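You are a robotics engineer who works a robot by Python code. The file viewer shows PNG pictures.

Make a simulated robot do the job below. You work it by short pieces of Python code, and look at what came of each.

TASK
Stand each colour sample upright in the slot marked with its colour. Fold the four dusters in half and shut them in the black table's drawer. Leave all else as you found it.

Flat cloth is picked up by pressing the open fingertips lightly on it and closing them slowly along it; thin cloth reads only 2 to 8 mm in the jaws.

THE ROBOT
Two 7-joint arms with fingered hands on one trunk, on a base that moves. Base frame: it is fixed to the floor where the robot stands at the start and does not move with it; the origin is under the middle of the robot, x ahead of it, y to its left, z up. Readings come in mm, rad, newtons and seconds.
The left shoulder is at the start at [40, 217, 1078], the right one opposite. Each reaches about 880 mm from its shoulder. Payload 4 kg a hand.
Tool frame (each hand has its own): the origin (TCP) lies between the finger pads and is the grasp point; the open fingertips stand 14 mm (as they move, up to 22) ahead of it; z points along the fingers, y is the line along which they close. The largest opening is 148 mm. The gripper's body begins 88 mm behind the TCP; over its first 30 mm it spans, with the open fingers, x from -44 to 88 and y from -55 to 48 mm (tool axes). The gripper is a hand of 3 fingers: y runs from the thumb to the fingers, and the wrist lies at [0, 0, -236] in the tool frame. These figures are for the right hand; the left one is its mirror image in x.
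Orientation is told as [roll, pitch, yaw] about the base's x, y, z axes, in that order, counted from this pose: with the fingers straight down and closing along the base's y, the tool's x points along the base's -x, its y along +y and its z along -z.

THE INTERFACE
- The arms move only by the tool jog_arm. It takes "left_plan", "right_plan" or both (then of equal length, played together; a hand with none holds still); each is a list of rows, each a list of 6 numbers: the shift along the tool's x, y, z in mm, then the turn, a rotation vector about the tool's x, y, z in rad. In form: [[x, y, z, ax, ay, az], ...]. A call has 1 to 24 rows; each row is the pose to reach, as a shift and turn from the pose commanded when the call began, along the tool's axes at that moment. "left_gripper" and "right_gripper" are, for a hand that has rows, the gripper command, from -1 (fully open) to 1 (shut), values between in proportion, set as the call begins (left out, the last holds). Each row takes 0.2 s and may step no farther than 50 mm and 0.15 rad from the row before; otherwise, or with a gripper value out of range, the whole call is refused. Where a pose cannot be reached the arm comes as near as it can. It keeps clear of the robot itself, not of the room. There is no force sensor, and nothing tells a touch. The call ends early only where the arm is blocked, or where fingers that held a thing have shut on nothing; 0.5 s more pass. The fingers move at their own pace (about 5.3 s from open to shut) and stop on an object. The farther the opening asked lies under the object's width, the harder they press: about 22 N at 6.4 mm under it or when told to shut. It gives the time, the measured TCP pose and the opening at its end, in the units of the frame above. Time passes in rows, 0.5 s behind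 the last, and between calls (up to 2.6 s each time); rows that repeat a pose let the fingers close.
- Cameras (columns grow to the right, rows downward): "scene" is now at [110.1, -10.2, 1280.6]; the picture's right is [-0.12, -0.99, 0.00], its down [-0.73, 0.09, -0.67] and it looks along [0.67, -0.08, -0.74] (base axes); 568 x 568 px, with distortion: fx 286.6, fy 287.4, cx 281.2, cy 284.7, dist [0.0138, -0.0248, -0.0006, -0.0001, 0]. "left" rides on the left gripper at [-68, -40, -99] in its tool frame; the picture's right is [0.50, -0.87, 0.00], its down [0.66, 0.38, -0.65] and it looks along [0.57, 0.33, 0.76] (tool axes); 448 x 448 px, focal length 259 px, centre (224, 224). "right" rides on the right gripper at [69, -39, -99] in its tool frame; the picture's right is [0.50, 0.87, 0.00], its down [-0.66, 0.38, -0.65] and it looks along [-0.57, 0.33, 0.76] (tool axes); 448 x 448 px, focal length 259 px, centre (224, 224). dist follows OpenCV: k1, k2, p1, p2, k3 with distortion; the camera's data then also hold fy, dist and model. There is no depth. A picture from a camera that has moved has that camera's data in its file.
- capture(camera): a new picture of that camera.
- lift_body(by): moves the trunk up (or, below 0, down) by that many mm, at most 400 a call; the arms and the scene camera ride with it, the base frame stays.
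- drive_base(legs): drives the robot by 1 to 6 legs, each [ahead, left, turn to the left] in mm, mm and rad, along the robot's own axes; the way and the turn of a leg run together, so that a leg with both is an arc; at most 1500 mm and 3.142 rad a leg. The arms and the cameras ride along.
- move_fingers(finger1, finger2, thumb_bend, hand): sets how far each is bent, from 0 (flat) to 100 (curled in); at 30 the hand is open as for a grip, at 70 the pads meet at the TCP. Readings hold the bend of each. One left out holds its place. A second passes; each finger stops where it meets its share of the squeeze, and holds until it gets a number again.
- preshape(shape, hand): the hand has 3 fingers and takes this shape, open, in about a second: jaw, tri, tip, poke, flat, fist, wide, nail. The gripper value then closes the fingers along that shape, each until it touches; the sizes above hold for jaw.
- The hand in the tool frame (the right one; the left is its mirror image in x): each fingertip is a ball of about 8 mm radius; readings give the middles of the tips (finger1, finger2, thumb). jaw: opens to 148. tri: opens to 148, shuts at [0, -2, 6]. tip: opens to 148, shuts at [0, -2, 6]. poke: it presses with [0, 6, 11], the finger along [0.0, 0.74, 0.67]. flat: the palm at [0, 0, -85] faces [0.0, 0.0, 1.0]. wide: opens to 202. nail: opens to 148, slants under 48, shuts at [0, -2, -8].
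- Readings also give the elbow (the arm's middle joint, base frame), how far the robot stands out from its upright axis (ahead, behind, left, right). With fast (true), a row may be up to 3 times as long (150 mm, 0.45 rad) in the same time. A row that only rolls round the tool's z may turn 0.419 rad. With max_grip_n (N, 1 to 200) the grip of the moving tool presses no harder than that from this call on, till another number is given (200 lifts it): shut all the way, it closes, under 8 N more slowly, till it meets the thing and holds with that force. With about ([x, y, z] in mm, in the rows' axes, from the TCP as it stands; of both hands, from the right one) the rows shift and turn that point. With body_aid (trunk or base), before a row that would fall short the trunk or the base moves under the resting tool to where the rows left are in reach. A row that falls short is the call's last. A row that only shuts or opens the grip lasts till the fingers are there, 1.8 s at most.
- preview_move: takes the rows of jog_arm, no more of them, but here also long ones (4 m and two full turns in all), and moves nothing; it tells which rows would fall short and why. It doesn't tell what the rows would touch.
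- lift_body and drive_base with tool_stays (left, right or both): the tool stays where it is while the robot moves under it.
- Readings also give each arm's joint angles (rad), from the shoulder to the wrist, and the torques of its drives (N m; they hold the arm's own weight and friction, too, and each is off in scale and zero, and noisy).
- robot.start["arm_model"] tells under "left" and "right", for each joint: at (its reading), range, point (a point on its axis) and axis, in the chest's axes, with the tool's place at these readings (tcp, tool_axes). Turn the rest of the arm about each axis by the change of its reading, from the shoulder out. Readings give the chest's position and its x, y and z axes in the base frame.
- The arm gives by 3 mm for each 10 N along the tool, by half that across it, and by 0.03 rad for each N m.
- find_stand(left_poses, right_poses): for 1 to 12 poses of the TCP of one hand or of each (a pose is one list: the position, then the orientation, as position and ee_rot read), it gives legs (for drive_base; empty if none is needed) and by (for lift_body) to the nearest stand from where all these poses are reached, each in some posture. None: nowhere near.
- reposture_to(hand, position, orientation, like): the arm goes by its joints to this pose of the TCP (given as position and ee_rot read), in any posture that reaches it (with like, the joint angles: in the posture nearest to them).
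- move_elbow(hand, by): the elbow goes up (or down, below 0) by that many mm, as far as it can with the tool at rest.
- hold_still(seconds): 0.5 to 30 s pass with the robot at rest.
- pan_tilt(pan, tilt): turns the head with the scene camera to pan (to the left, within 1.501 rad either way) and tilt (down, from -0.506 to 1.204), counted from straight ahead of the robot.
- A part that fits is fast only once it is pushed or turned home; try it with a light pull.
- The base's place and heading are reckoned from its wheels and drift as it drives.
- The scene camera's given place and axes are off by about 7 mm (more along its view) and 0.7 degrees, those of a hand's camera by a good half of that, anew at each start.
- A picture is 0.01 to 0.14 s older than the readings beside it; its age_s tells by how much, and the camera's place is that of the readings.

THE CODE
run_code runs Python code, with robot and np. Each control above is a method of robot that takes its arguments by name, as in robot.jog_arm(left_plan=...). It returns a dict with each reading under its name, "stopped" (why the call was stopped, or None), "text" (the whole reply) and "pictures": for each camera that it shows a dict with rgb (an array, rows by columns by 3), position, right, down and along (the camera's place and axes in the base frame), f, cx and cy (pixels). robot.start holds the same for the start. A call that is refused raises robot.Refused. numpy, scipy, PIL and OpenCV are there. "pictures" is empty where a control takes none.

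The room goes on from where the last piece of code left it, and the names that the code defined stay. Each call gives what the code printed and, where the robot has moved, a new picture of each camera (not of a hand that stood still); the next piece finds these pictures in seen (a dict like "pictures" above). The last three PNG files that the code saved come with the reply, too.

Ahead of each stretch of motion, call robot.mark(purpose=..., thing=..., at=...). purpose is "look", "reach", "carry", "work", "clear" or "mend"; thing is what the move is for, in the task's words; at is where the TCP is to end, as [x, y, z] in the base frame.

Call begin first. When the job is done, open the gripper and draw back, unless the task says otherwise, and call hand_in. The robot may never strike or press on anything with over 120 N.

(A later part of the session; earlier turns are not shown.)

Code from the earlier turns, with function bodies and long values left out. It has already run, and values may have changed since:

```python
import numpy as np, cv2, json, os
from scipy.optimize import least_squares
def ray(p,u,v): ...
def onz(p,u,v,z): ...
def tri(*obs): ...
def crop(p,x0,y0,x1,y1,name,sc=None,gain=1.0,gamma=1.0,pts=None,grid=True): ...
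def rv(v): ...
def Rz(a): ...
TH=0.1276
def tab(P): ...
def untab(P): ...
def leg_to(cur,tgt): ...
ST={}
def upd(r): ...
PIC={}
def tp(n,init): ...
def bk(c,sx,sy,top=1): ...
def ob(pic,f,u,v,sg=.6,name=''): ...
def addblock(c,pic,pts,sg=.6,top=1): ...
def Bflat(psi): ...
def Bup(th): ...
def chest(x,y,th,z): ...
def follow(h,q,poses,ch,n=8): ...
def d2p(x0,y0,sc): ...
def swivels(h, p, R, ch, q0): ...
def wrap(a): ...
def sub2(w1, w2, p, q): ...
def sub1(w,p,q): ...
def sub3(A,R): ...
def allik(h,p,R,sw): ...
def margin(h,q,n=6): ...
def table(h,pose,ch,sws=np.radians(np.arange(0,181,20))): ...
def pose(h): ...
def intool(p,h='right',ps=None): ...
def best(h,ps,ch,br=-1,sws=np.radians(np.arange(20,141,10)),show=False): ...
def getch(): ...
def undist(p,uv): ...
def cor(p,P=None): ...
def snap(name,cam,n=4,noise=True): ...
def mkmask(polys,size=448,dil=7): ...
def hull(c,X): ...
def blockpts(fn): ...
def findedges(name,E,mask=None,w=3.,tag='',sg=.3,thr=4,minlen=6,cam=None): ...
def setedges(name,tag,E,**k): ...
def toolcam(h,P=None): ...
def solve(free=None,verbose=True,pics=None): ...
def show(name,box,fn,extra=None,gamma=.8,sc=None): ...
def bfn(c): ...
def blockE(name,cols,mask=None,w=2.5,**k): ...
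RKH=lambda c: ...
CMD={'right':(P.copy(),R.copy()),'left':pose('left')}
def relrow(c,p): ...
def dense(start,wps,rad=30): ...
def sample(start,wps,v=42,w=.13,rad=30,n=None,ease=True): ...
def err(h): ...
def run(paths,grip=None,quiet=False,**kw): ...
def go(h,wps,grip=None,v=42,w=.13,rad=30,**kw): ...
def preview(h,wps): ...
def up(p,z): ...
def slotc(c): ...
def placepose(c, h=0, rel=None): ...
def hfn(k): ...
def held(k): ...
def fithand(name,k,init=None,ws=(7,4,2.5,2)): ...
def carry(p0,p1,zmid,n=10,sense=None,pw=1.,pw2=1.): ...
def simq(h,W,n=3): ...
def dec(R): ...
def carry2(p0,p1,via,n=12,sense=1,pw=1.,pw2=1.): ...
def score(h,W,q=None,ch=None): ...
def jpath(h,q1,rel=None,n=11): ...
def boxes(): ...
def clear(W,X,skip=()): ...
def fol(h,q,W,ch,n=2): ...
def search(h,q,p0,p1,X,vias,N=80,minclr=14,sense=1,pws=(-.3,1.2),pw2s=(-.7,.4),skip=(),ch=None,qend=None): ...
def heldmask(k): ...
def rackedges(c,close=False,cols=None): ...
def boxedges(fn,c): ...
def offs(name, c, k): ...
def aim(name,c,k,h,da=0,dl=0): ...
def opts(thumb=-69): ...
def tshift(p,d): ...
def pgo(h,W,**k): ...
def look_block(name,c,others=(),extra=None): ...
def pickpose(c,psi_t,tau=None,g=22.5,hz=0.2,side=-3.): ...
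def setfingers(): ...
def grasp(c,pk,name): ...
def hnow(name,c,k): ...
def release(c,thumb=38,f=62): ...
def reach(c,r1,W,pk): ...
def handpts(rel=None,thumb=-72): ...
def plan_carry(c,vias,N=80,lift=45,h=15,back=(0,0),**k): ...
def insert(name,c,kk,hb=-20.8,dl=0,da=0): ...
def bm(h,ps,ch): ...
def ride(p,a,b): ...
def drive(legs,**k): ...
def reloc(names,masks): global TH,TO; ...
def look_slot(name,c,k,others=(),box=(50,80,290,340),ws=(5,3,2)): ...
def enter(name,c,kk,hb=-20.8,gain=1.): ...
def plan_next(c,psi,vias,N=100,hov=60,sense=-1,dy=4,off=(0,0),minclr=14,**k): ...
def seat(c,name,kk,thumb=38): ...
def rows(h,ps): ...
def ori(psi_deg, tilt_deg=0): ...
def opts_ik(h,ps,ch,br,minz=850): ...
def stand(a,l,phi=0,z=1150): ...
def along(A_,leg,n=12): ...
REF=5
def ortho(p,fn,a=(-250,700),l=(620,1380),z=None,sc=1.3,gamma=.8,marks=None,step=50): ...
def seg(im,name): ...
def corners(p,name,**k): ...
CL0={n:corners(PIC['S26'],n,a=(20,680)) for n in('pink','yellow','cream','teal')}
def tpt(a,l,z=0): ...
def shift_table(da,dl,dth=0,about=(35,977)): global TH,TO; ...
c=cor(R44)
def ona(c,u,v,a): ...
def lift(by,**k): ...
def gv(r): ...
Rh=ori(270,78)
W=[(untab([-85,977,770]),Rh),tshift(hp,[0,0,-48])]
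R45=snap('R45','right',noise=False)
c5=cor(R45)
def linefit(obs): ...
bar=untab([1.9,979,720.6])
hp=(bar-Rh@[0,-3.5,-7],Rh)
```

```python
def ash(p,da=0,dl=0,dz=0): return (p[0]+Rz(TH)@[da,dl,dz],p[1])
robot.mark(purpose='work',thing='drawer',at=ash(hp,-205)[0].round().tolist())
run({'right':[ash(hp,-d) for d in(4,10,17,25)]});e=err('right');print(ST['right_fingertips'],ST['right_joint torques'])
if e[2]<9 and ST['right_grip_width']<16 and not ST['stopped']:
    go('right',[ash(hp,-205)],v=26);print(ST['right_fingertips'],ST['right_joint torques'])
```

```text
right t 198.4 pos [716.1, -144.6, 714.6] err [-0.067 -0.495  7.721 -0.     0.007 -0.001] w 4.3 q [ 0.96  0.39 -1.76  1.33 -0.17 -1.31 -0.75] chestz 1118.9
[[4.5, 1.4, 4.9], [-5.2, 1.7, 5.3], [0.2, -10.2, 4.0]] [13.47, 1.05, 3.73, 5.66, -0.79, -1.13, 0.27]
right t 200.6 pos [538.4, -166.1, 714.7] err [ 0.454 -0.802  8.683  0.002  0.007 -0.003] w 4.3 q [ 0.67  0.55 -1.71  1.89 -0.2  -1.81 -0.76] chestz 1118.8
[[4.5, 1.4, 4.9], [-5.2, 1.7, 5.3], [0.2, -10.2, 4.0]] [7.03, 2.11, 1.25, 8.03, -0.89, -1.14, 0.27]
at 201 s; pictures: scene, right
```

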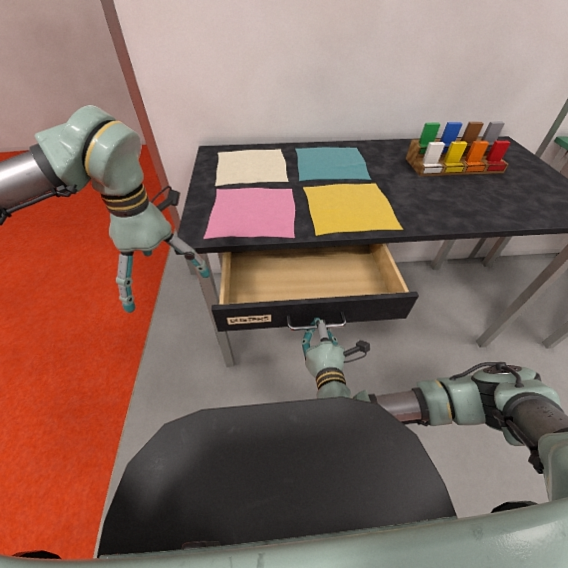

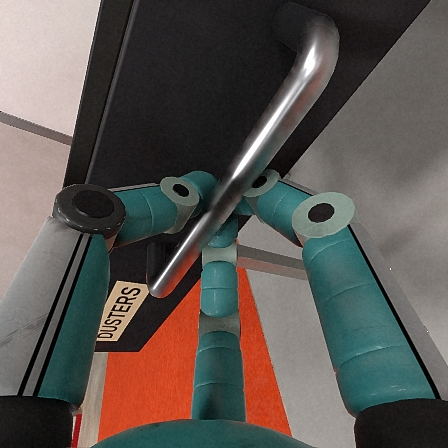

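```python
S46=snap('S46','scene',n=6,noise=False);crop(S46,200,230,430,340,'a.png',gamma=.6,sc=6)
```

```text
at 201 s; pictures: a.png
```

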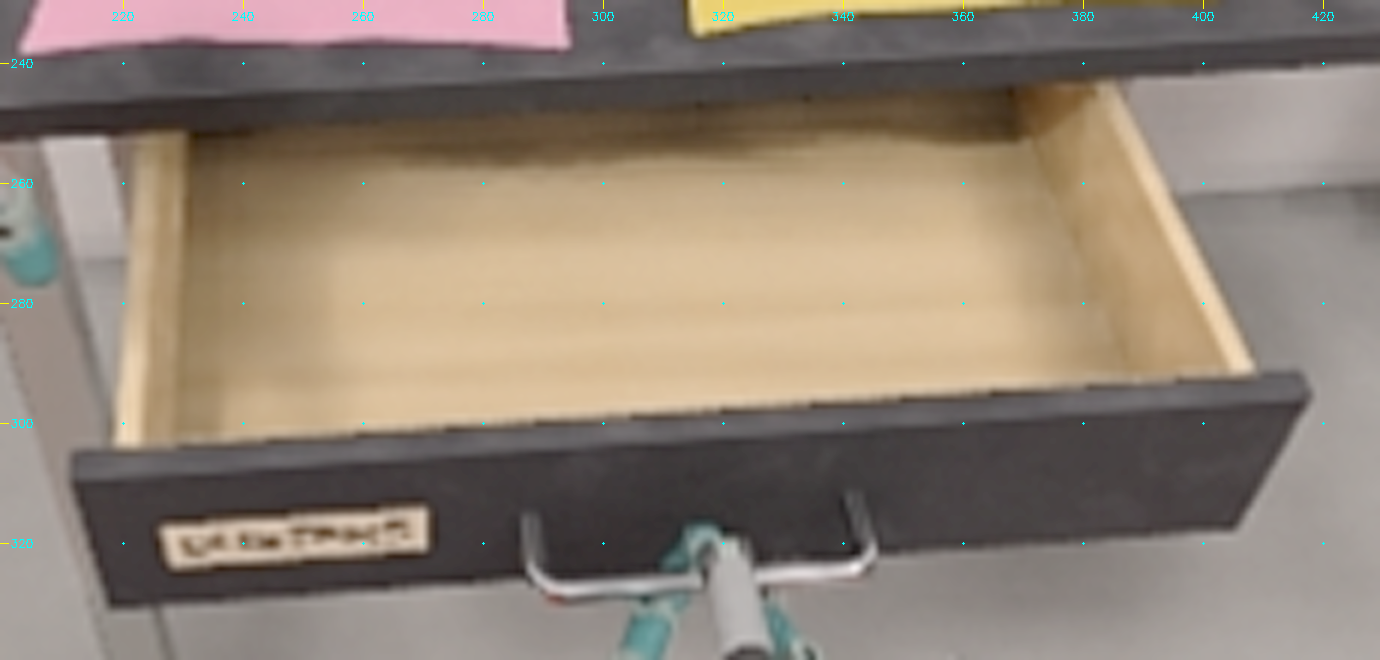

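```python
cs=cor(S46);g=d2p(200,230,6)
print('posts',ona(cs,*g(530,515),-158.5),ona(cs,*g(854,494),-158.5))
print('panel',[ona(cs,*g(*p),-158.5).round() for p in[(72,478),(111,607),(1310,394),(1237,528)]])
for z in(770,):print('panel top inner',[tab(onz(cs,*g(*p),z)).round() for p in[(74,454),(1300,372),(72,478),(1310,394)]])
for z in(750,755,760,765):print(z,'wall top inner L,R',[tab(onz(cs,*g(*p),z)).round()[:2] for p in[(155,135),(137,447),(1095,84),(1230,377)]],'outer',[tab(onz(cs,*g(*p),z)).round()[:2] for p in[(114,448),(1256,375)]])
for z in(675,680,685,690,695):print(z,'floor L,R',[tab(onz(cs,*g(*p),z)).round()[:2] for p in[(188,140),(176,442),(1030,140),(1132,382)]])
ortho(S46,'a.png',a=(0,700),l=(640,1360),sc=1.4)
for n in CL0: print(n,corners(S46,n,a=(40,680)).round().tolist())
```

```text
posts [-158.5   1048.514  723.197] [-158.5    908.157  722.49 ]
panel [array([-158., 1233.,  770.]), array([-158., 1234.,  675.]), array([-158.,  724.,  772.]), array([-158.,  723.,  675.])]
panel top inner [array([-146., 1234.,  770.]), array([-145.,  722.,  770.]), array([-158., 1233.,  770.]), array([-157.,  723.,  770.])]
750 wall top inner L,R [array([  65., 1214.]), array([-129., 1212.]), array([ 64., 738.]), array([-130.,  740.])] outer [array([-129., 1222.]), array([-130.,  729.])]
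755 wall top inner L,R [array([  60., 1213.]), array([-133., 1211.]), array([ 59., 741.]), array([-134.,  743.])] outer [array([-133., 1221.]), array([-133.,  732.])]
760 wall top inner L,R [array([  54., 1212.]), array([-137., 1210.]), array([ 53., 745.]), array([-138.,  747.])] outer [array([-137., 1220.]), array([-137.,  735.])]
765 wall top inner L,R [array([  48., 1211.]), array([-141., 1209.]), array([ 47., 748.]), array([-141.,  750.])] outer [array([-141., 1219.]), array([-141.,  738.])]
675 floor L,R [array([ 144., 1210.]), array([ -69., 1209.]), array([105., 742.]), array([-70., 742.])]
680 floor L,R [array([ 138., 1209.]), array([ -73., 1208.]), array([100., 745.]), array([-74., 745.])]
685 floor L,R [array([ 133., 1208.]), array([ -77., 1207.]), array([ 95., 748.]), array([-78., 748.])]
690 floor L,R [array([ 127., 1207.]), array([ -81., 1206.]), array([ 89., 750.]), array([-82., 751.])]
695 floor L,R [array([ 122., 1207.]), array([ -85., 1205.]), array([ 84., 753.]), array([-86., 753.])]
pink [[68.0, 1269.0], [52.0, 1010.0], [315.0, 992.0], [335.0, 1248.0]]
yellow [[60.0, 951.0], [62.0, 696.0], [328.0, 696.0], [324.0, 947.0]]
cream [[355.0, 1255.0], [362.0, 999.0], [625.0, 1007.0], [614.0, 1259.0]]
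teal [[362.0, 958.0], [350.0, 705.0], [613.0, 691.0], [627.0, 939.0]]
at 201 s; pictures: a.png
```

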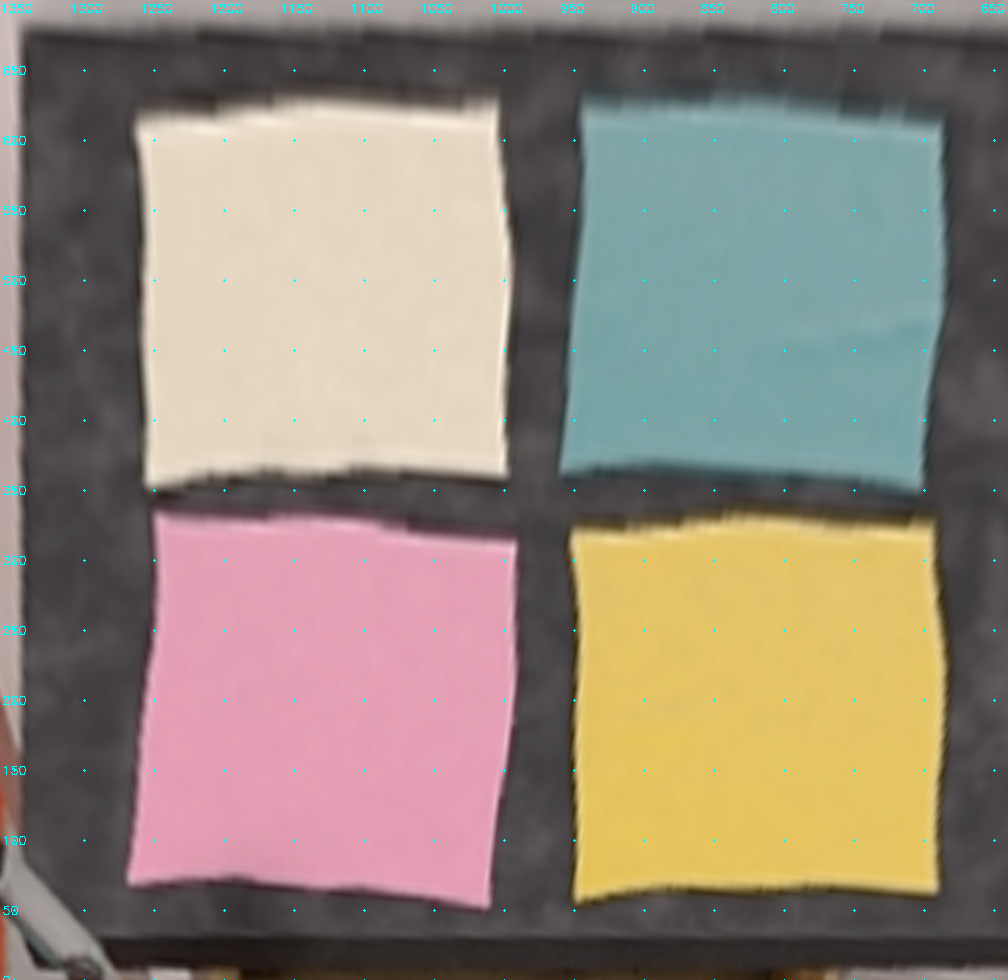

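```python
crop(PIC['R17'],230,200,380,430,'a.png',gamma=.55)
crop(PIC['R23'],200,330,400,448,'b.png',gamma=.55)
print(Rz(-.743)@(PIC['R17']['position']-[542,-753.6,0]),Rz(-.743)@(PIC['R13']['position']-[542,-753.6,0]))
```

```text
[  45.343 -558.326  901.8  ] [  63.513 -582.892  928.4  ]
at 201 s; pictures: a.png, b.png
```

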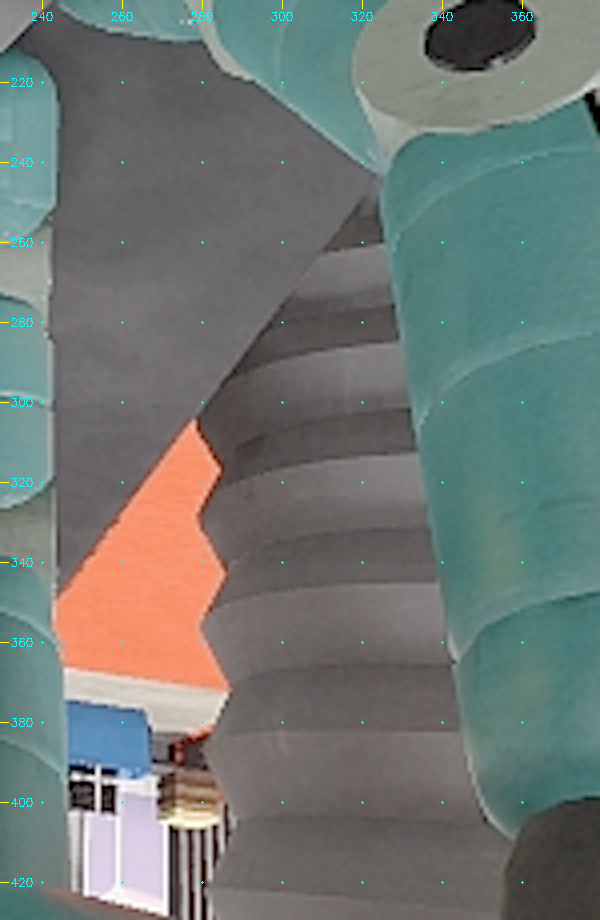

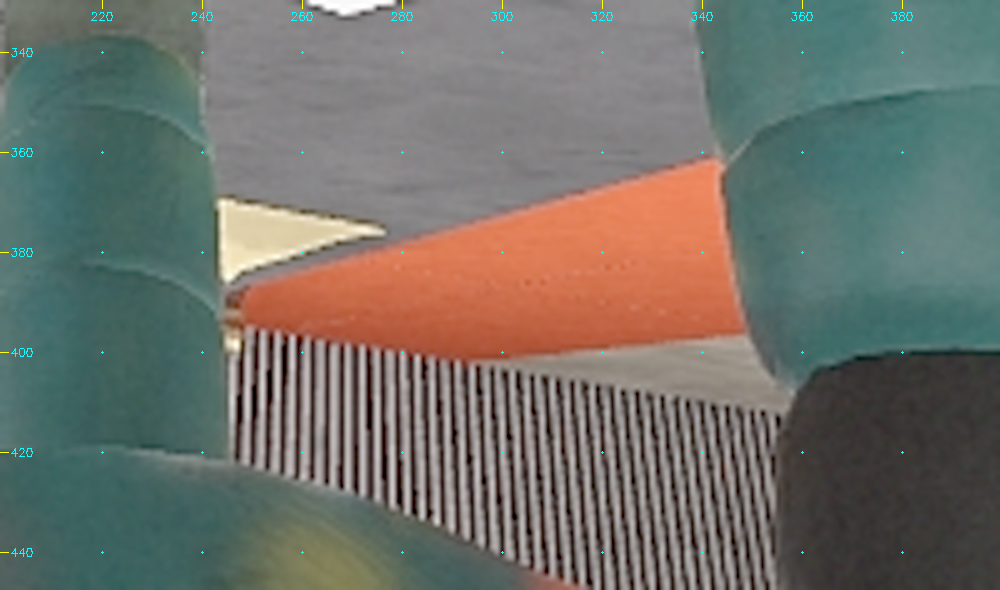

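```python
p=dict(PIC['R17']);p['stand']=REF;cc=cor(p)
for uv in[(278.5,304),(279,329),(280,356),(281,386)]:
    o,d=ray(cc,*uv);o=Rz(-.743)@(o-[542,-753.6,0]);d=Rz(-.743)@d
    print([(o+d*(y-o[1])/d[1]).round().tolist() for y in(-150,-120,-80)])
for ab in(-440,-455,-470):
  for zc in(1080,1119):
    ch=stand(ab,1125,z=zc)
    print(ab,zc,[opts_ik(h,(untab([a,l,815]),ori(270)),ch,br) for h,br,a,l in(('left',1,200,1228),('right',-1,186,1028))],[opts_ik(h,(untab([a,l,815]),ori(270,58)),ch,br) for h,br,a,l in(('left',1,385,1225),('right',-1,385,1030))])
```

```text
[[184.0, -150.0, 727.0], [194.0, -120.0, 714.0], [208.0, -80.0, 696.0]]
[[184.0, -150.0, 767.0], [194.0, -120.0, 757.0], [208.0, -80.0, 744.0]]
[[184.0, -150.0, 805.0], [194.0, -120.0, 798.0], [208.0, -80.0, 789.0]]
[[183.0, -150.0, 843.0], [194.0, -120.0, 839.0], [207.0, -80.0, 833.0]]
-440 1080 [(0.55, 110, [1.6, 0.2, -1.9, 0.9, -1.8, 1.6, 0.2]), (0.62, 90, [1.5, 0.2, -1.6, 1.0, 2.1, -1.9, -1.8])] [(0.27, 120, [1.5, 0.1, -2.1, 0.8, -2.6, 0.7, 1.4]), (0.53, 70, [1.2, 0.1, -1.3, 0.8, 0.6, -0.9, -1.9])]
-440 1119 [(0.52, 110, [1.6, 0.1, -1.9, 0.8, -1.8, 1.6, 0.2]), (0.6, 90, [1.5, 0.2, -1.6, 0.9, 2.1, -1.8, -1.9])] [(0.08, 100, [1.3, 0.1, -1.8, 0.7, -2.8, 0.7, 1.2]), (-1, None, None)]
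-455 1080 [(-1, None, None), (0.53, 100, [1.6, 0.2, -1.8, 0.8, 2.2, -1.7, -1.9])] [(-1, None, None), (-1, None, None)]
-455 1119 [(-1, None, None), (0.5, 70, [1.3, 0.1, -1.2, 0.8, 1.9, -2.0, -1.9])] [(-1, None, None), (-1, None, None)]
-470 1080 [(-1, None, None), (-1, None, None)] [(-1, None, None), (-1, None, None)]
-470 1119 [(-1, None, None), (-1, None, None)] [(-1, None, None), (-1, None, None)]
at 201 s; pictures: none, as the robot has not moved
```

```python
go('right',[ash(hp,-227)],v=12)
DA=tab(pose('right')[0])[0]-(tab(hp[0])[0]+2.7);print('drawer moved',DA)
robot.mark(purpose='clear',thing='drawer handle',at=ash(hp,-275)[0].round().tolist())
here=(CMD['right'][0]+(pose('right')[0]-CMD['right'][0])*.7,CMD['right'][1])
run({'right':[here]*8},grip={'right':gv(34)});print(ST['right_fingertips'])
def pin(h,a,l,z,yaw=0,lean=3,tilt=0):
    # thumb outside; lean raises the thumb; yaw turns about the vertical
    R=Rz(TH+np.radians(yaw))@rv([0,-np.radians(tilt),0])@Bflat(np.pi if h=='right' else 0.)@rv([np.radians(lean),0,0])
    return untab([a,l,z]),R
for h in('left','right'):
    p=pin(h,0,0,0);print(h,[(p[1]@t)@Rz(TH) for t in np.array([[33,19,6],[-33,19,6],[0,-38,6]])])
```

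```text
right t 201.3 pos [521.9, -168.1, 714.6] err [ 0.506 -1.822 13.966  0.004  0.008 -0.002] w 4.3 q [ 0.64  0.56 -1.71  1.92 -0.22 -1.84 -0.76] chestz 1118.9
drawer moved -215.66034815534164
right t 203.0 pos [522.9, -167.6, 714.1] err [-0.228 -0.276  5.322 -0.     0.003 -0.003] w 52.3 q [ 0.64  0.56 -1.71  1.92 -0.22 -1.83 -0.76] chestz 1118.9
[[28.9, 16.7, 7.1], [-30.8, 17.2, 6.0], [-0.2, -34.2, 5.8]]
left [array([ 33.   , -18.66 ,  -6.986]), array([-33.   , -18.66 ,  -6.986]), array([ 0.   , 38.262, -4.003])]
right [array([-33.   ,  18.66 ,  -6.986]), array([33.   , 18.66 , -6.986]), array([ -0.   , -38.262,  -4.003])]
at 203 s; pictures: scene, right
```

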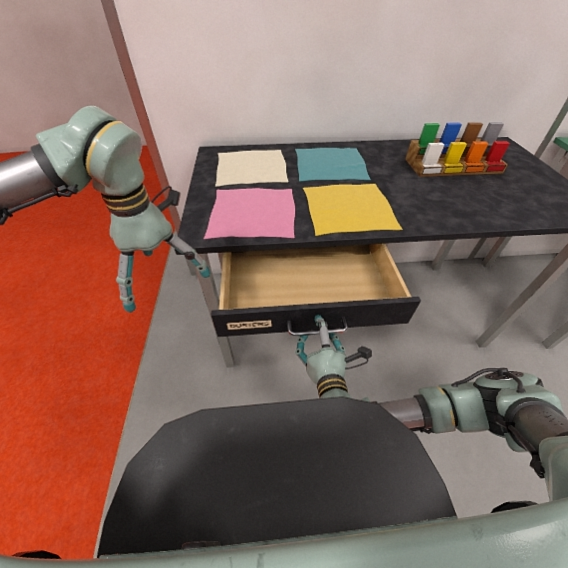

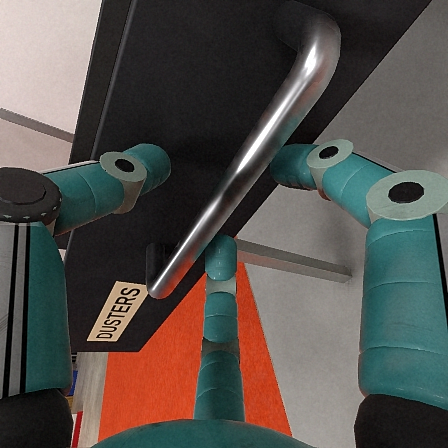

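```python
print(ST['time'],ST['right_position'],ST['right_grip_width'],err('right'),err('left'))
CMD['right']=pose('right');CMD['left']=pose('left')
S47=snap('S47','scene',n=6,noise=False);R47=snap('R47','right',noise=False)
cs=cor(S47);crop(S47,200,230,430,345,'a.png',gamma=.6,sc=5)
cr=cor(R47);print('bar from hand camera',[tab(onz(cr,*p,720.6)).round(1) for p in[(262,148),(205,226)]])
print('robot',tab([*ST['robot x, y, heading'][:2],0]),ST['robot x, y, heading'][2]-TH,'right',tab(pose('right')[0]),'left',tab(pose('left')[0]))
```

```text
203.0 [522.9, -167.6, 714.1] 52.3 [-0.228 -0.276  5.322 -0.     0.003 -0.003] [-0.098 -0.012  0.4    0.     0.002 -0.   ]
bar from hand camera [array([-214.1,  942.8,  720.6]), array([-213.2,  985.4,  720.6])]
robot [-690.14  1103.434    0.   ] 0.00750385713156472 right [-203.889  978.874  714.1  ] left [-187.763 1300.601  930.5  ]
at 203 s; pictures: a.png
```

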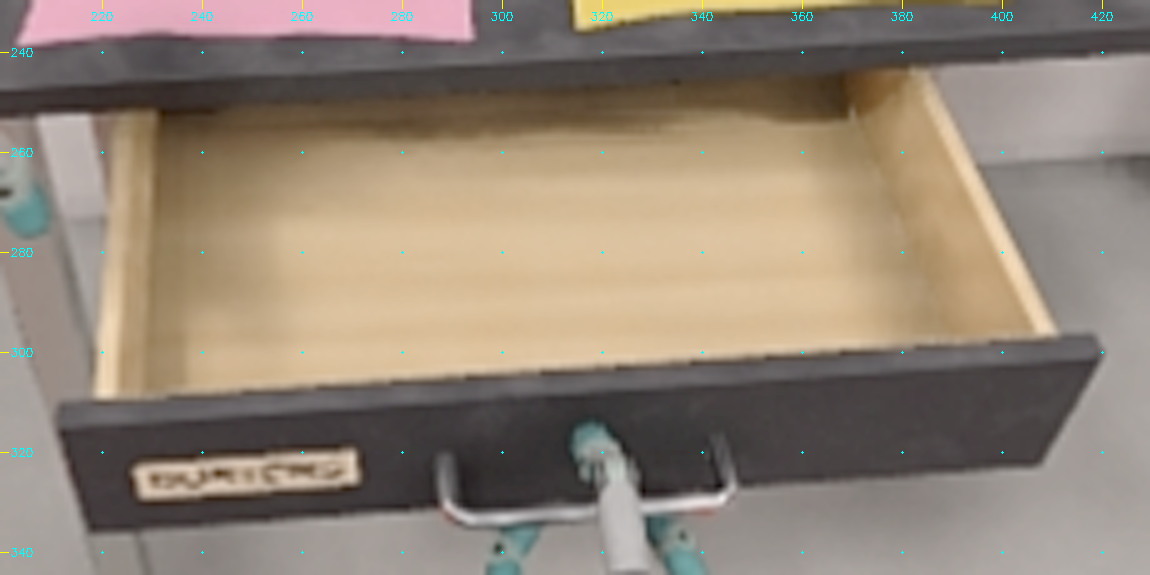

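```python
def sample2(WL,WR,**k):
    n=max(len(sample(CMD['left'],WL,**k)),len(sample(CMD['right'],WR,**k)))
    return {'left':sample(CMD['left'],WL,n=n,**k),'right':sample(CMD['right'],WR,n=n,**k)}
def prev2(P):
    n=len(next(iter(P.values())));idx=np.unique(np.linspace(0,n-1,min(n,24)).round().astype(int))
    r=robot.preview_move(**{h+'_plan':rows(h,[p[i] for i in idx]) for h,p in P.items()});ok=r['text'].startswith('every')
    if not ok:print(r['text'])
    return ok
def foldline(C):
    # C: corners FL,FR,BR,BL in table coordinates
    ml,mr=(C[0]+C[3])/2,(C[1]+C[2])/2;d=ml-mr;return ml,mr,-np.degrees(np.arctan2(d[0],d[1]))
def pinpair(ml,mr,z,inset=0,**k):
    d=(ml-mr)/np.linalg.norm(ml-mr);yaw=-np.degrees(np.arctan2(d[0],d[1]))
    return {'left':pin('left',*(ml-d*inset),z,yaw,**k),'right':pin('right',*(mr+d*inset),z,yaw,**k)}
A_=np.array(ST['robot x, y, heading']);pE=untab([-450,1127,0]);E_=np.array([pE[0],pE[1],TH])
ml,mr=np.array([201.5,1256]),np.array([183.5,998])
HV={h:ride(p,E_,A_) for h,p in pinpair(ml,mr,870).items()};print({h:tab(p[0]) for h,p in HV.items()})
WR=[(untab([-222,979,718]),ori(270,64)),(untab([-240,979,728]),ori(270,52)),(untab([-238,979,790]),ori(262,40)),(untab([-190,979,855]),ori(235,22)),HV['right']]
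pl0=CMD['left'];WL=[(pl0[0]+(HV['left'][0]-pl0[0])*t,Rz(np.radians(176)*t)@pl0[1]) for t in(.25,.5,.75)]+[HV['left']]
P=sample2(WL,WR,w=.145,rad=12);print(len(P['left']),prev2(P))
for h in P: print(h,score(h,P[h]))
X=np.array([[29,17,6,9],[-29,17,6,9],[0,-34,6,9],[41,24,-8,10],[-41,24,-8,10],[0,-48,-8,10],[0,0,-236,58]],float)
for p,R in P['right'][:12]:
    T=np.array([tab(p+R@x[:3]) for x in X]);db=np.hypot(T[:6,0]+213.7,T[:6,2]-720.6)-5.7-X[:6,3];dp=np.hypot(np.maximum(-175.5-T[:6,0],0),np.maximum(T[:6,2]-770,0))-X[:6,3]
    print(db.min().round(),dp.min().round(),(T[6]-[-690,1103,0]).round(),end=' | ')
```

```text
{'left': array([ -39.627, 1237.319,  870.   ]), 'right': array([-55.69 , 979.191, 870.   ])}
23 True
left {'err': np.float64(0.1), 'q2max': np.float64(0.66), 'marg': np.float64(0.06), 'q6': (np.float64(2.07), np.float64(2.25)), 'end': array([ 1.41,  0.14, -1.13,  0.75, -2.8 ,  2.18,  1.27]), 'elbz': 1066}
right {'err': np.float64(0.1), 'q2max': np.float64(0.61), 'marg': np.float64(0.17), 'q6': (np.float64(-2.46), np.float64(-1.82)), 'end': array([ 1.35,  0.17, -1.04,  0.91,  1.9 , -2.33, -0.03]), 'elbz': 861}
9.0 9.0 [ 254. -124.  779.] | 7.0 14.0 [ 254. -124.  805.] | 9.0 19.0 [ 257. -124.  830.] | 14.0 26.0 [ 260. -124.  857.] | 17.0 29.0 [ 269. -124.  890.] | 28.0 29.0 [ 284. -123.  932.] | 47.0 39.0 [ 301. -124.  970.] | 56.0 44.0 [ 321. -121.  993.] | 65.0 49.0 [ 342. -120. 1013.] | 76.0 52.0 [ 363. -120. 1033.] | 87.0 59.0 [ 385. -121. 1052.] | 100.0 68.0 [ 406. -123. 1070.] |
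at 203 s; pictures: scene
```

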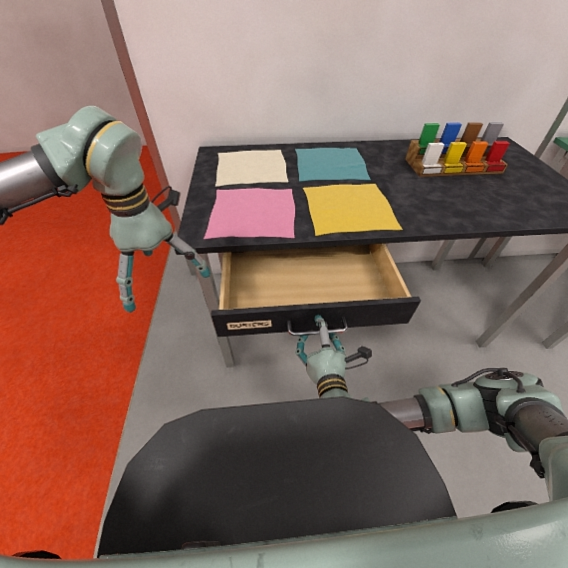

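```python
robot.mark(purpose='reach',thing='pink duster',at=untab([183.5,998,815]).round().tolist())
r=run(P,grip={'left':gv(38),'right':gv(37)})
if not r.get('stopped') and np.abs(err('right')[:3]).max()<6:
    leg=leg_to(np.array(ST['robot x, y, heading']),E_);print(leg)
    drive([leg]);print('robot',tab([*ST['robot x, y, heading'][:2],0]),ST['robot x, y, heading'][2]-TH)
    REF=6
    S48=snap('S48','scene',noise=False);R48=snap('R48','right',noise=False);L48=snap('L48','left',noise=False)
    ortho(S48,'a.png',a=(-50,700),l=(640,1380),sc=1.3);ortho(R48,'b.png',a=(0,400),l=(900,1350),sc=2);ortho(L48,'c.png',a=(0,400),l=(900,1350),sc=2)
```

```text
left t 210.3 pos [655.6, 108.2, 871.5] err [-0.14   0.033 -1.504 -0.    -0.002 -0.   ] w 58.8 q [ 1.49  0.19 -1.38  0.82 -2.49  2.06  1.42] chestz 1116.9
right t 210.3 pos [670.6, -150.0, 869.9] err [-0.554 -0.113  0.106 -0.01  -0.    -0.003] w 58.6 q [ 1.69  0.22 -1.91  0.96  2.33 -1.7  -0.29] chestz 1116.9
[240.23957174966844, 22.76450831822432, -0.00750385713156472]
robot [252.7, -55.1, 0.117] t 212.3
robot [-459.038 1122.272    0.   ] -0.0004961428684352731
at 212 s; pictures: scene, right, left, a.png, b.png, c.png
```

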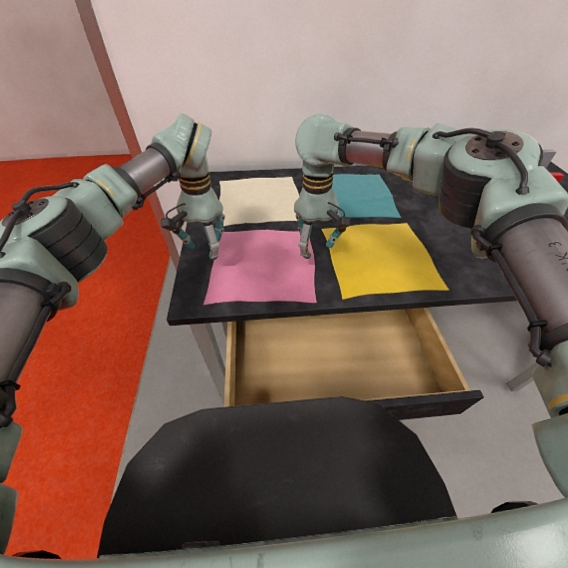

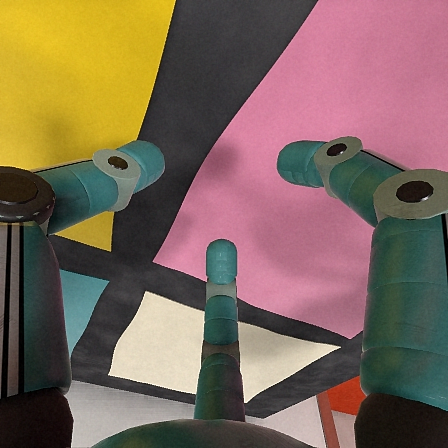

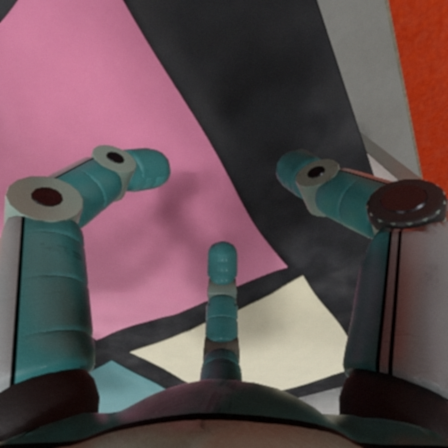

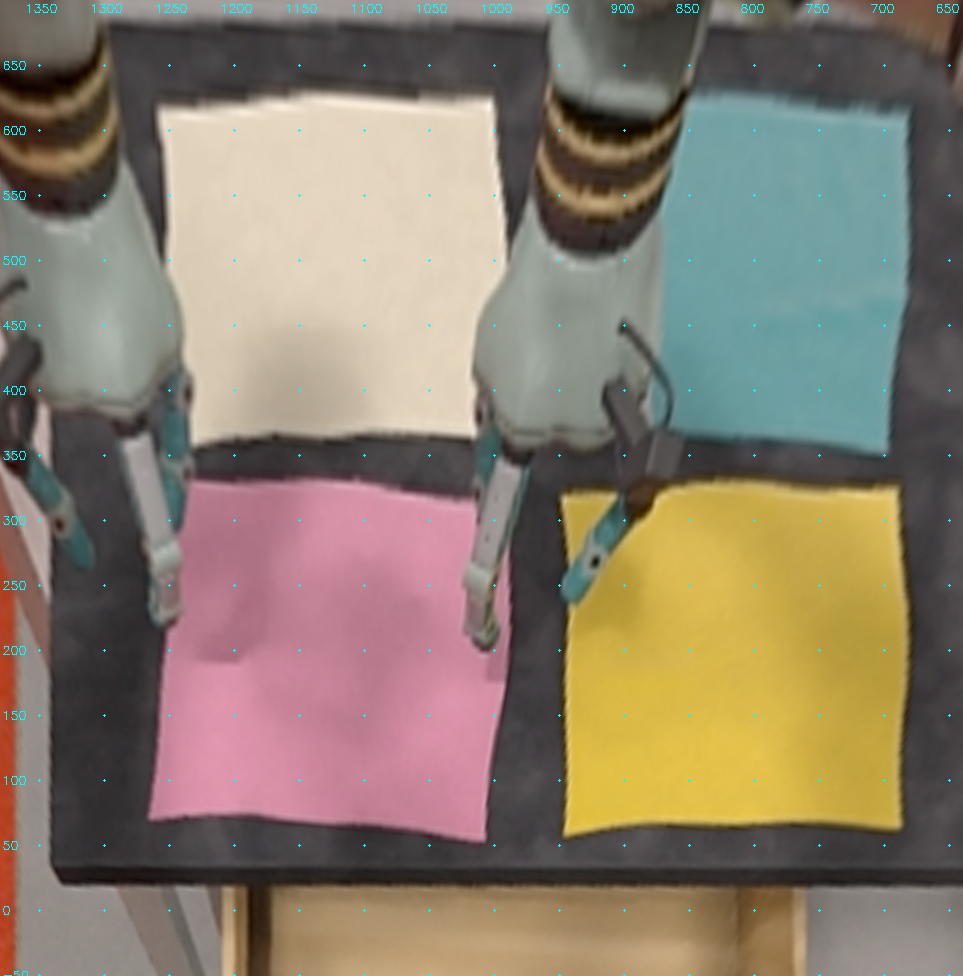

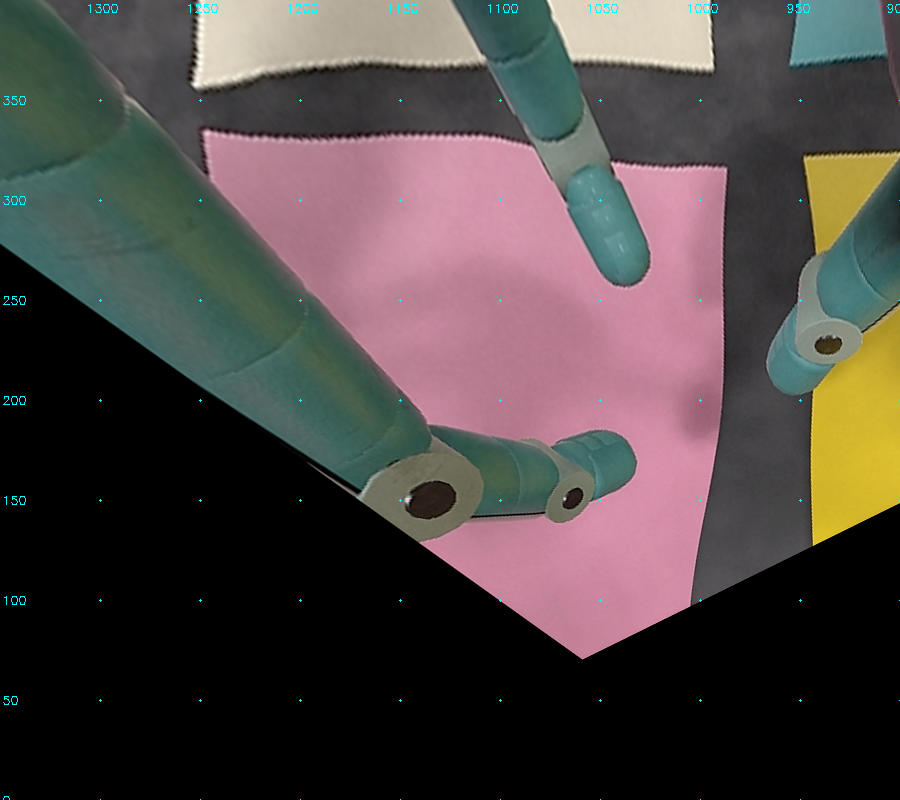

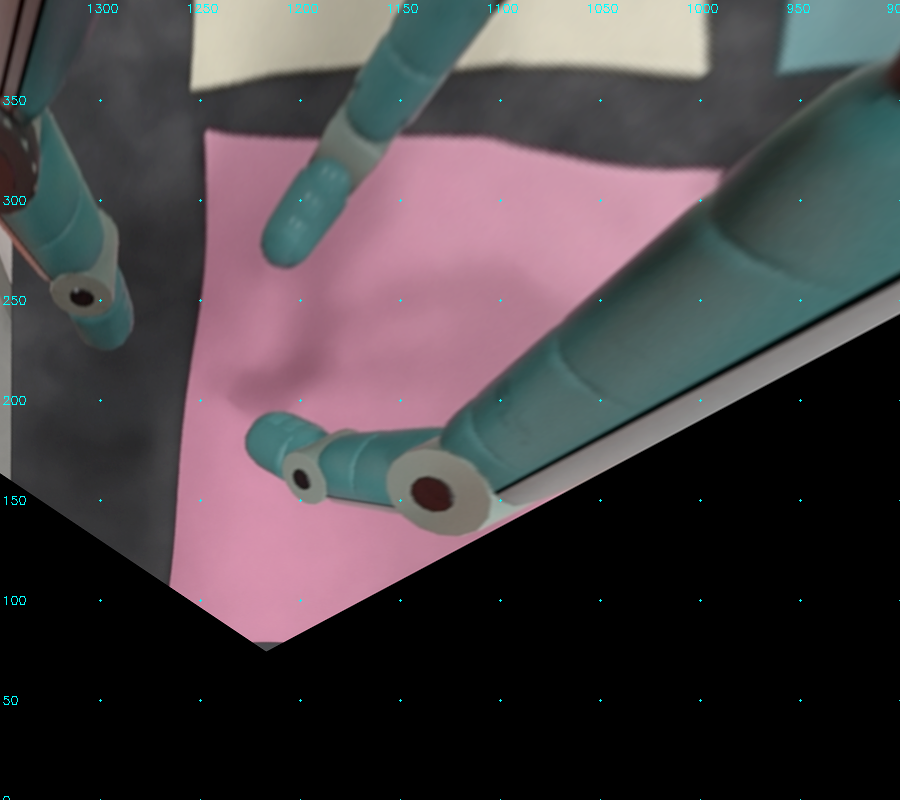

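```python
def go2(W,grip=None,**k):
    P=sample2([w['left'] for w in W],[w['right'] for w in W],**k)
    if not prev2(P):return None
    return run(P,grip=None if grip is None else {'left':grip,'right':grip})
ml,mr=np.array([203,1255.]),np.array([186,990.])
robot.mark(purpose='reach',thing='pink duster',at=untab([186,991,815]).round().tolist())
go2([pinpair(ml,mr,835,1),pinpair(ml,mr,815.5,1)],v=16,rad=10)
for h in CMD: print(h,ST[h+'_fingertips'],tab(pose(h)[0]))
```

```text
left t 213.9 pos [892.9, 153.3, 818.1] err [-1.767 -0.208 -2.593 -0.    -0.002  0.005] w 58.8 q [ 1.43  0.16 -1.42  0.75 -2.43  1.92  1.46] chestz 1116.2
right t 213.9 pos [907.7, -110.2, 816.9] err [ 1.061 -0.37  -1.383 -0.01   0.     0.001] w 58.6 q [ 1.6   0.22 -1.9   0.92  2.24 -1.62 -0.35] chestz 1116.2
right [[32.3, 18.6, 6.1], [-33.2, 19.1, 6.5], [0.2, -36.7, 6.2]] [184.986 990.769 816.9  ]
left [[-33.7, 18.9, 5.7], [33.7, 18.4, 6.6], [0.7, -38.3, 6.0]] [ 201.177 1254.187  818.1  ]
at 214 s; pictures: scene, right, left
```

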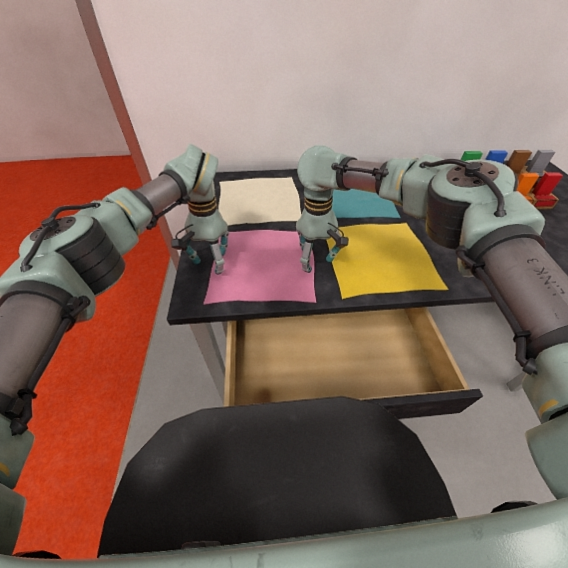

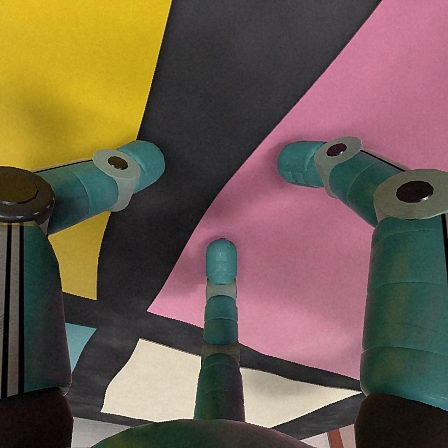

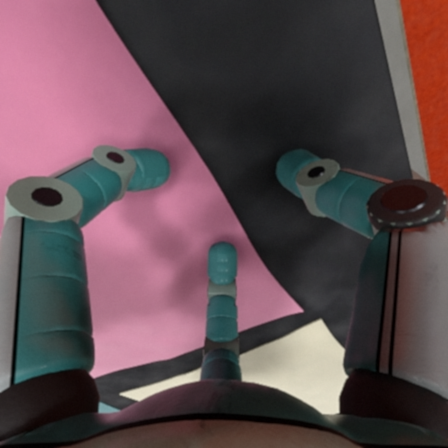

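```python
def pinch(ml,mr,z0=814.5,z1=813.5,in0=1,in1=16,n=11,extra=2):
    P={'left':[],'right':[]}
    for t in list(np.linspace(0,1,n+1)[1:])+[1]*extra:
        pp=pinpair(ml,mr,z0+(z1-z0)*t,in0+(in1-in0)*t)
        for h in P:P[h].append(pp[h])
    r=run(P,grip={'left':1,'right':1})
    for h in CMD: print(h,ST[h+'_fingertips'],ST[h+'_bend'])
robot.mark(purpose='work',thing='pink duster',at=untab([187,1006,814]).round().tolist())
pinch(ml,mr)
```

```text
left t 217.1 pos [893.1, 136.7, 818.8] err [-2.454  1.235 -5.372 -0.001 -0.005  0.005] w 0.0 q [ 1.43  0.12 -1.42  0.72 -2.43  1.92  1.47] chestz 1116.2
right t 217.1 pos [906.4, -95.2, 814.5] err [ 1.558 -0.301 -0.986 -0.01   0.     0.001] w 5.3 q [ 1.58  0.18 -1.89  0.88  2.24 -1.62 -0.34] chestz 1116.2
right [[13.0, 8.1, 3.1], [-8.5, 5.9, 3.3], [-0.1, 1.1, 2.9]] [67.0, 70.0, 70.0]
left [[-7.5, 2.3, 9.5], [7.5, 3.2, 8.1], [0.0, -4.3, 8.0]] [69.0, 69.0, 70.0]
at 217 s; pictures: scene, right, left
```

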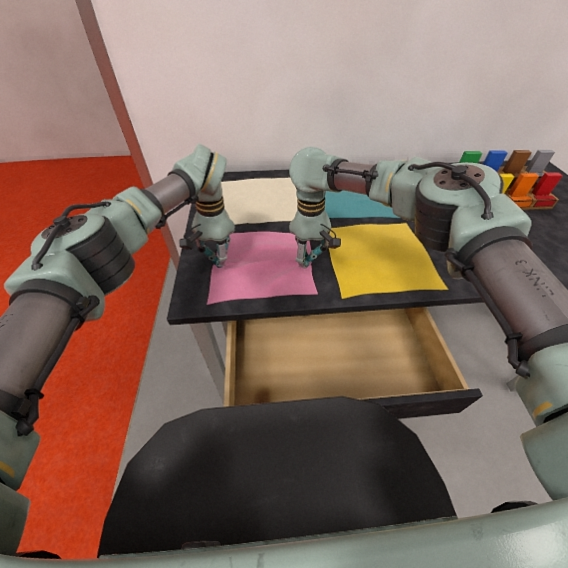

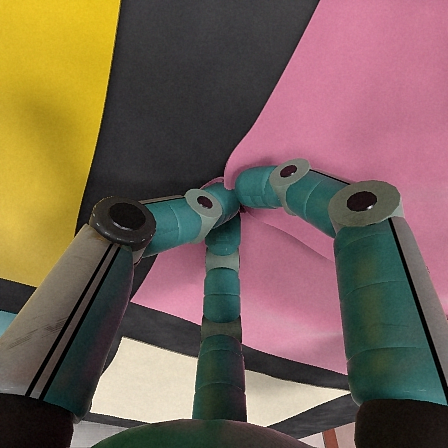

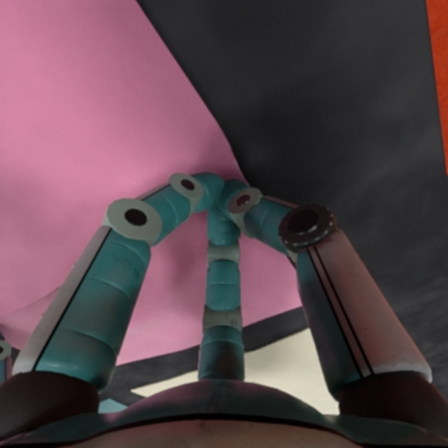

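```python
S49=snap('S49','scene',noise=False);R49=snap('R49','right',noise=False);L49=snap('L49','left',noise=False)
crop(R49,150,120,370,300,'a.png',gamma=.75,grid=False);crop(L49,110,110,330,290,'b.png',gamma=.75,grid=False);ortho(S49,'c.png',a=(0,420),l=(900,1350),sc=2)
```

```text
at 217 s; pictures: a.png, b.png, c.png
```

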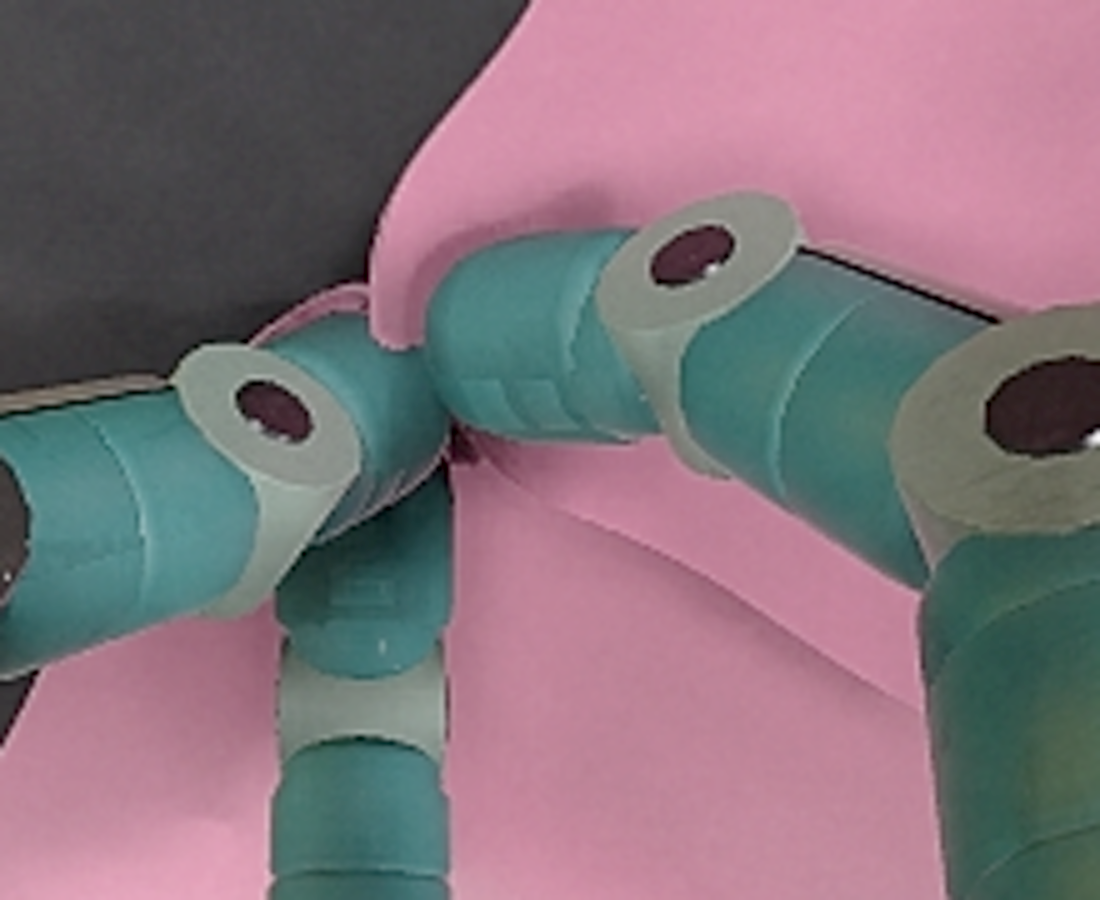

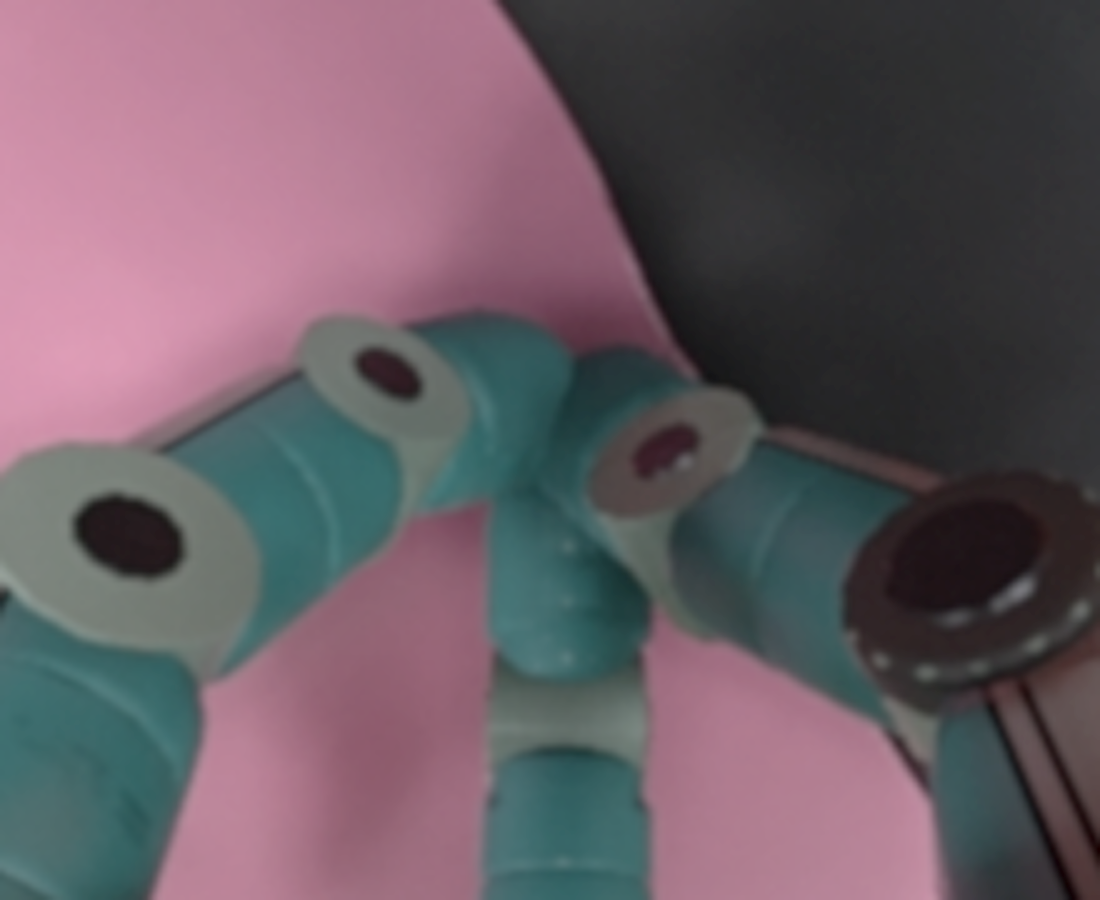

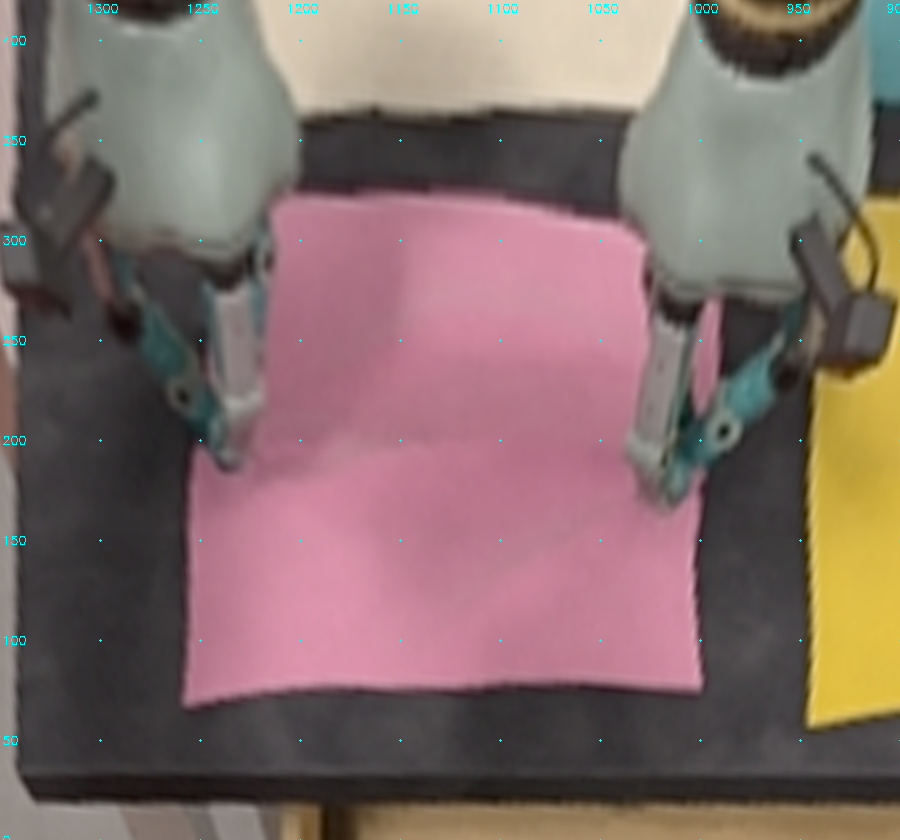

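```python
robot.mark(purpose='mend',thing='pink duster',at=untab([202,1240,813]).round().tolist())
lp=lambda z,i:pinpair(ml,mr,z,i)['left']
run({'left':[lp(822,16),lp(825,15)]+[lp(825,15-14*t) for t in np.linspace(0,1,9)[1:]]+[lp(820,1),lp(815,1),lp(811,1)]},grip={'left':gv(38)})
print(ST['left_fingertips'])
run({'left':[lp(811-t,1+15*t) for t in list(np.linspace(0,1,12)[1:])+[1,1]]},grip={'left':1})
print(ST['left_fingertips'],ST['left_bend'])
S50=snap('S50','scene',noise=False);L50=snap('L50','left',noise=False)
crop(L50,110,110,330,290,'b.png',gamma=.75,grid=False);ortho(S50,'c.png',a=(0,420),l=(900,1350),sc=2)
```

```text
left t 220.4 pos [893.5, 152.5, 816.8] err [-1.21   0.454 -5.832 -0.001  0.     0.005] w 59.5 q [ 1.42  0.15 -1.42  0.74 -2.42  1.91  1.46] chestz 1116.3
[[-33.2, 18.1, 6.5], [32.1, 18.5, 6.4], [-0.2, -38.4, 5.6]]
left t 223.6 pos [894.2, 137.7, 812.9] err [-1.302  0.422 -2.926 -0.    -0.002  0.003] w 9.6 q [ 1.42  0.12 -1.42  0.72 -2.42  1.9   1.48] chestz 1116.2
[[-14.3, 10.7, 3.0], [11.1, 6.3, 0.0], [0.0, 5.7, 1.2]] [67.0, 71.0, 70.0]
at 224 s; pictures: scene, left, b.png, c.png
```

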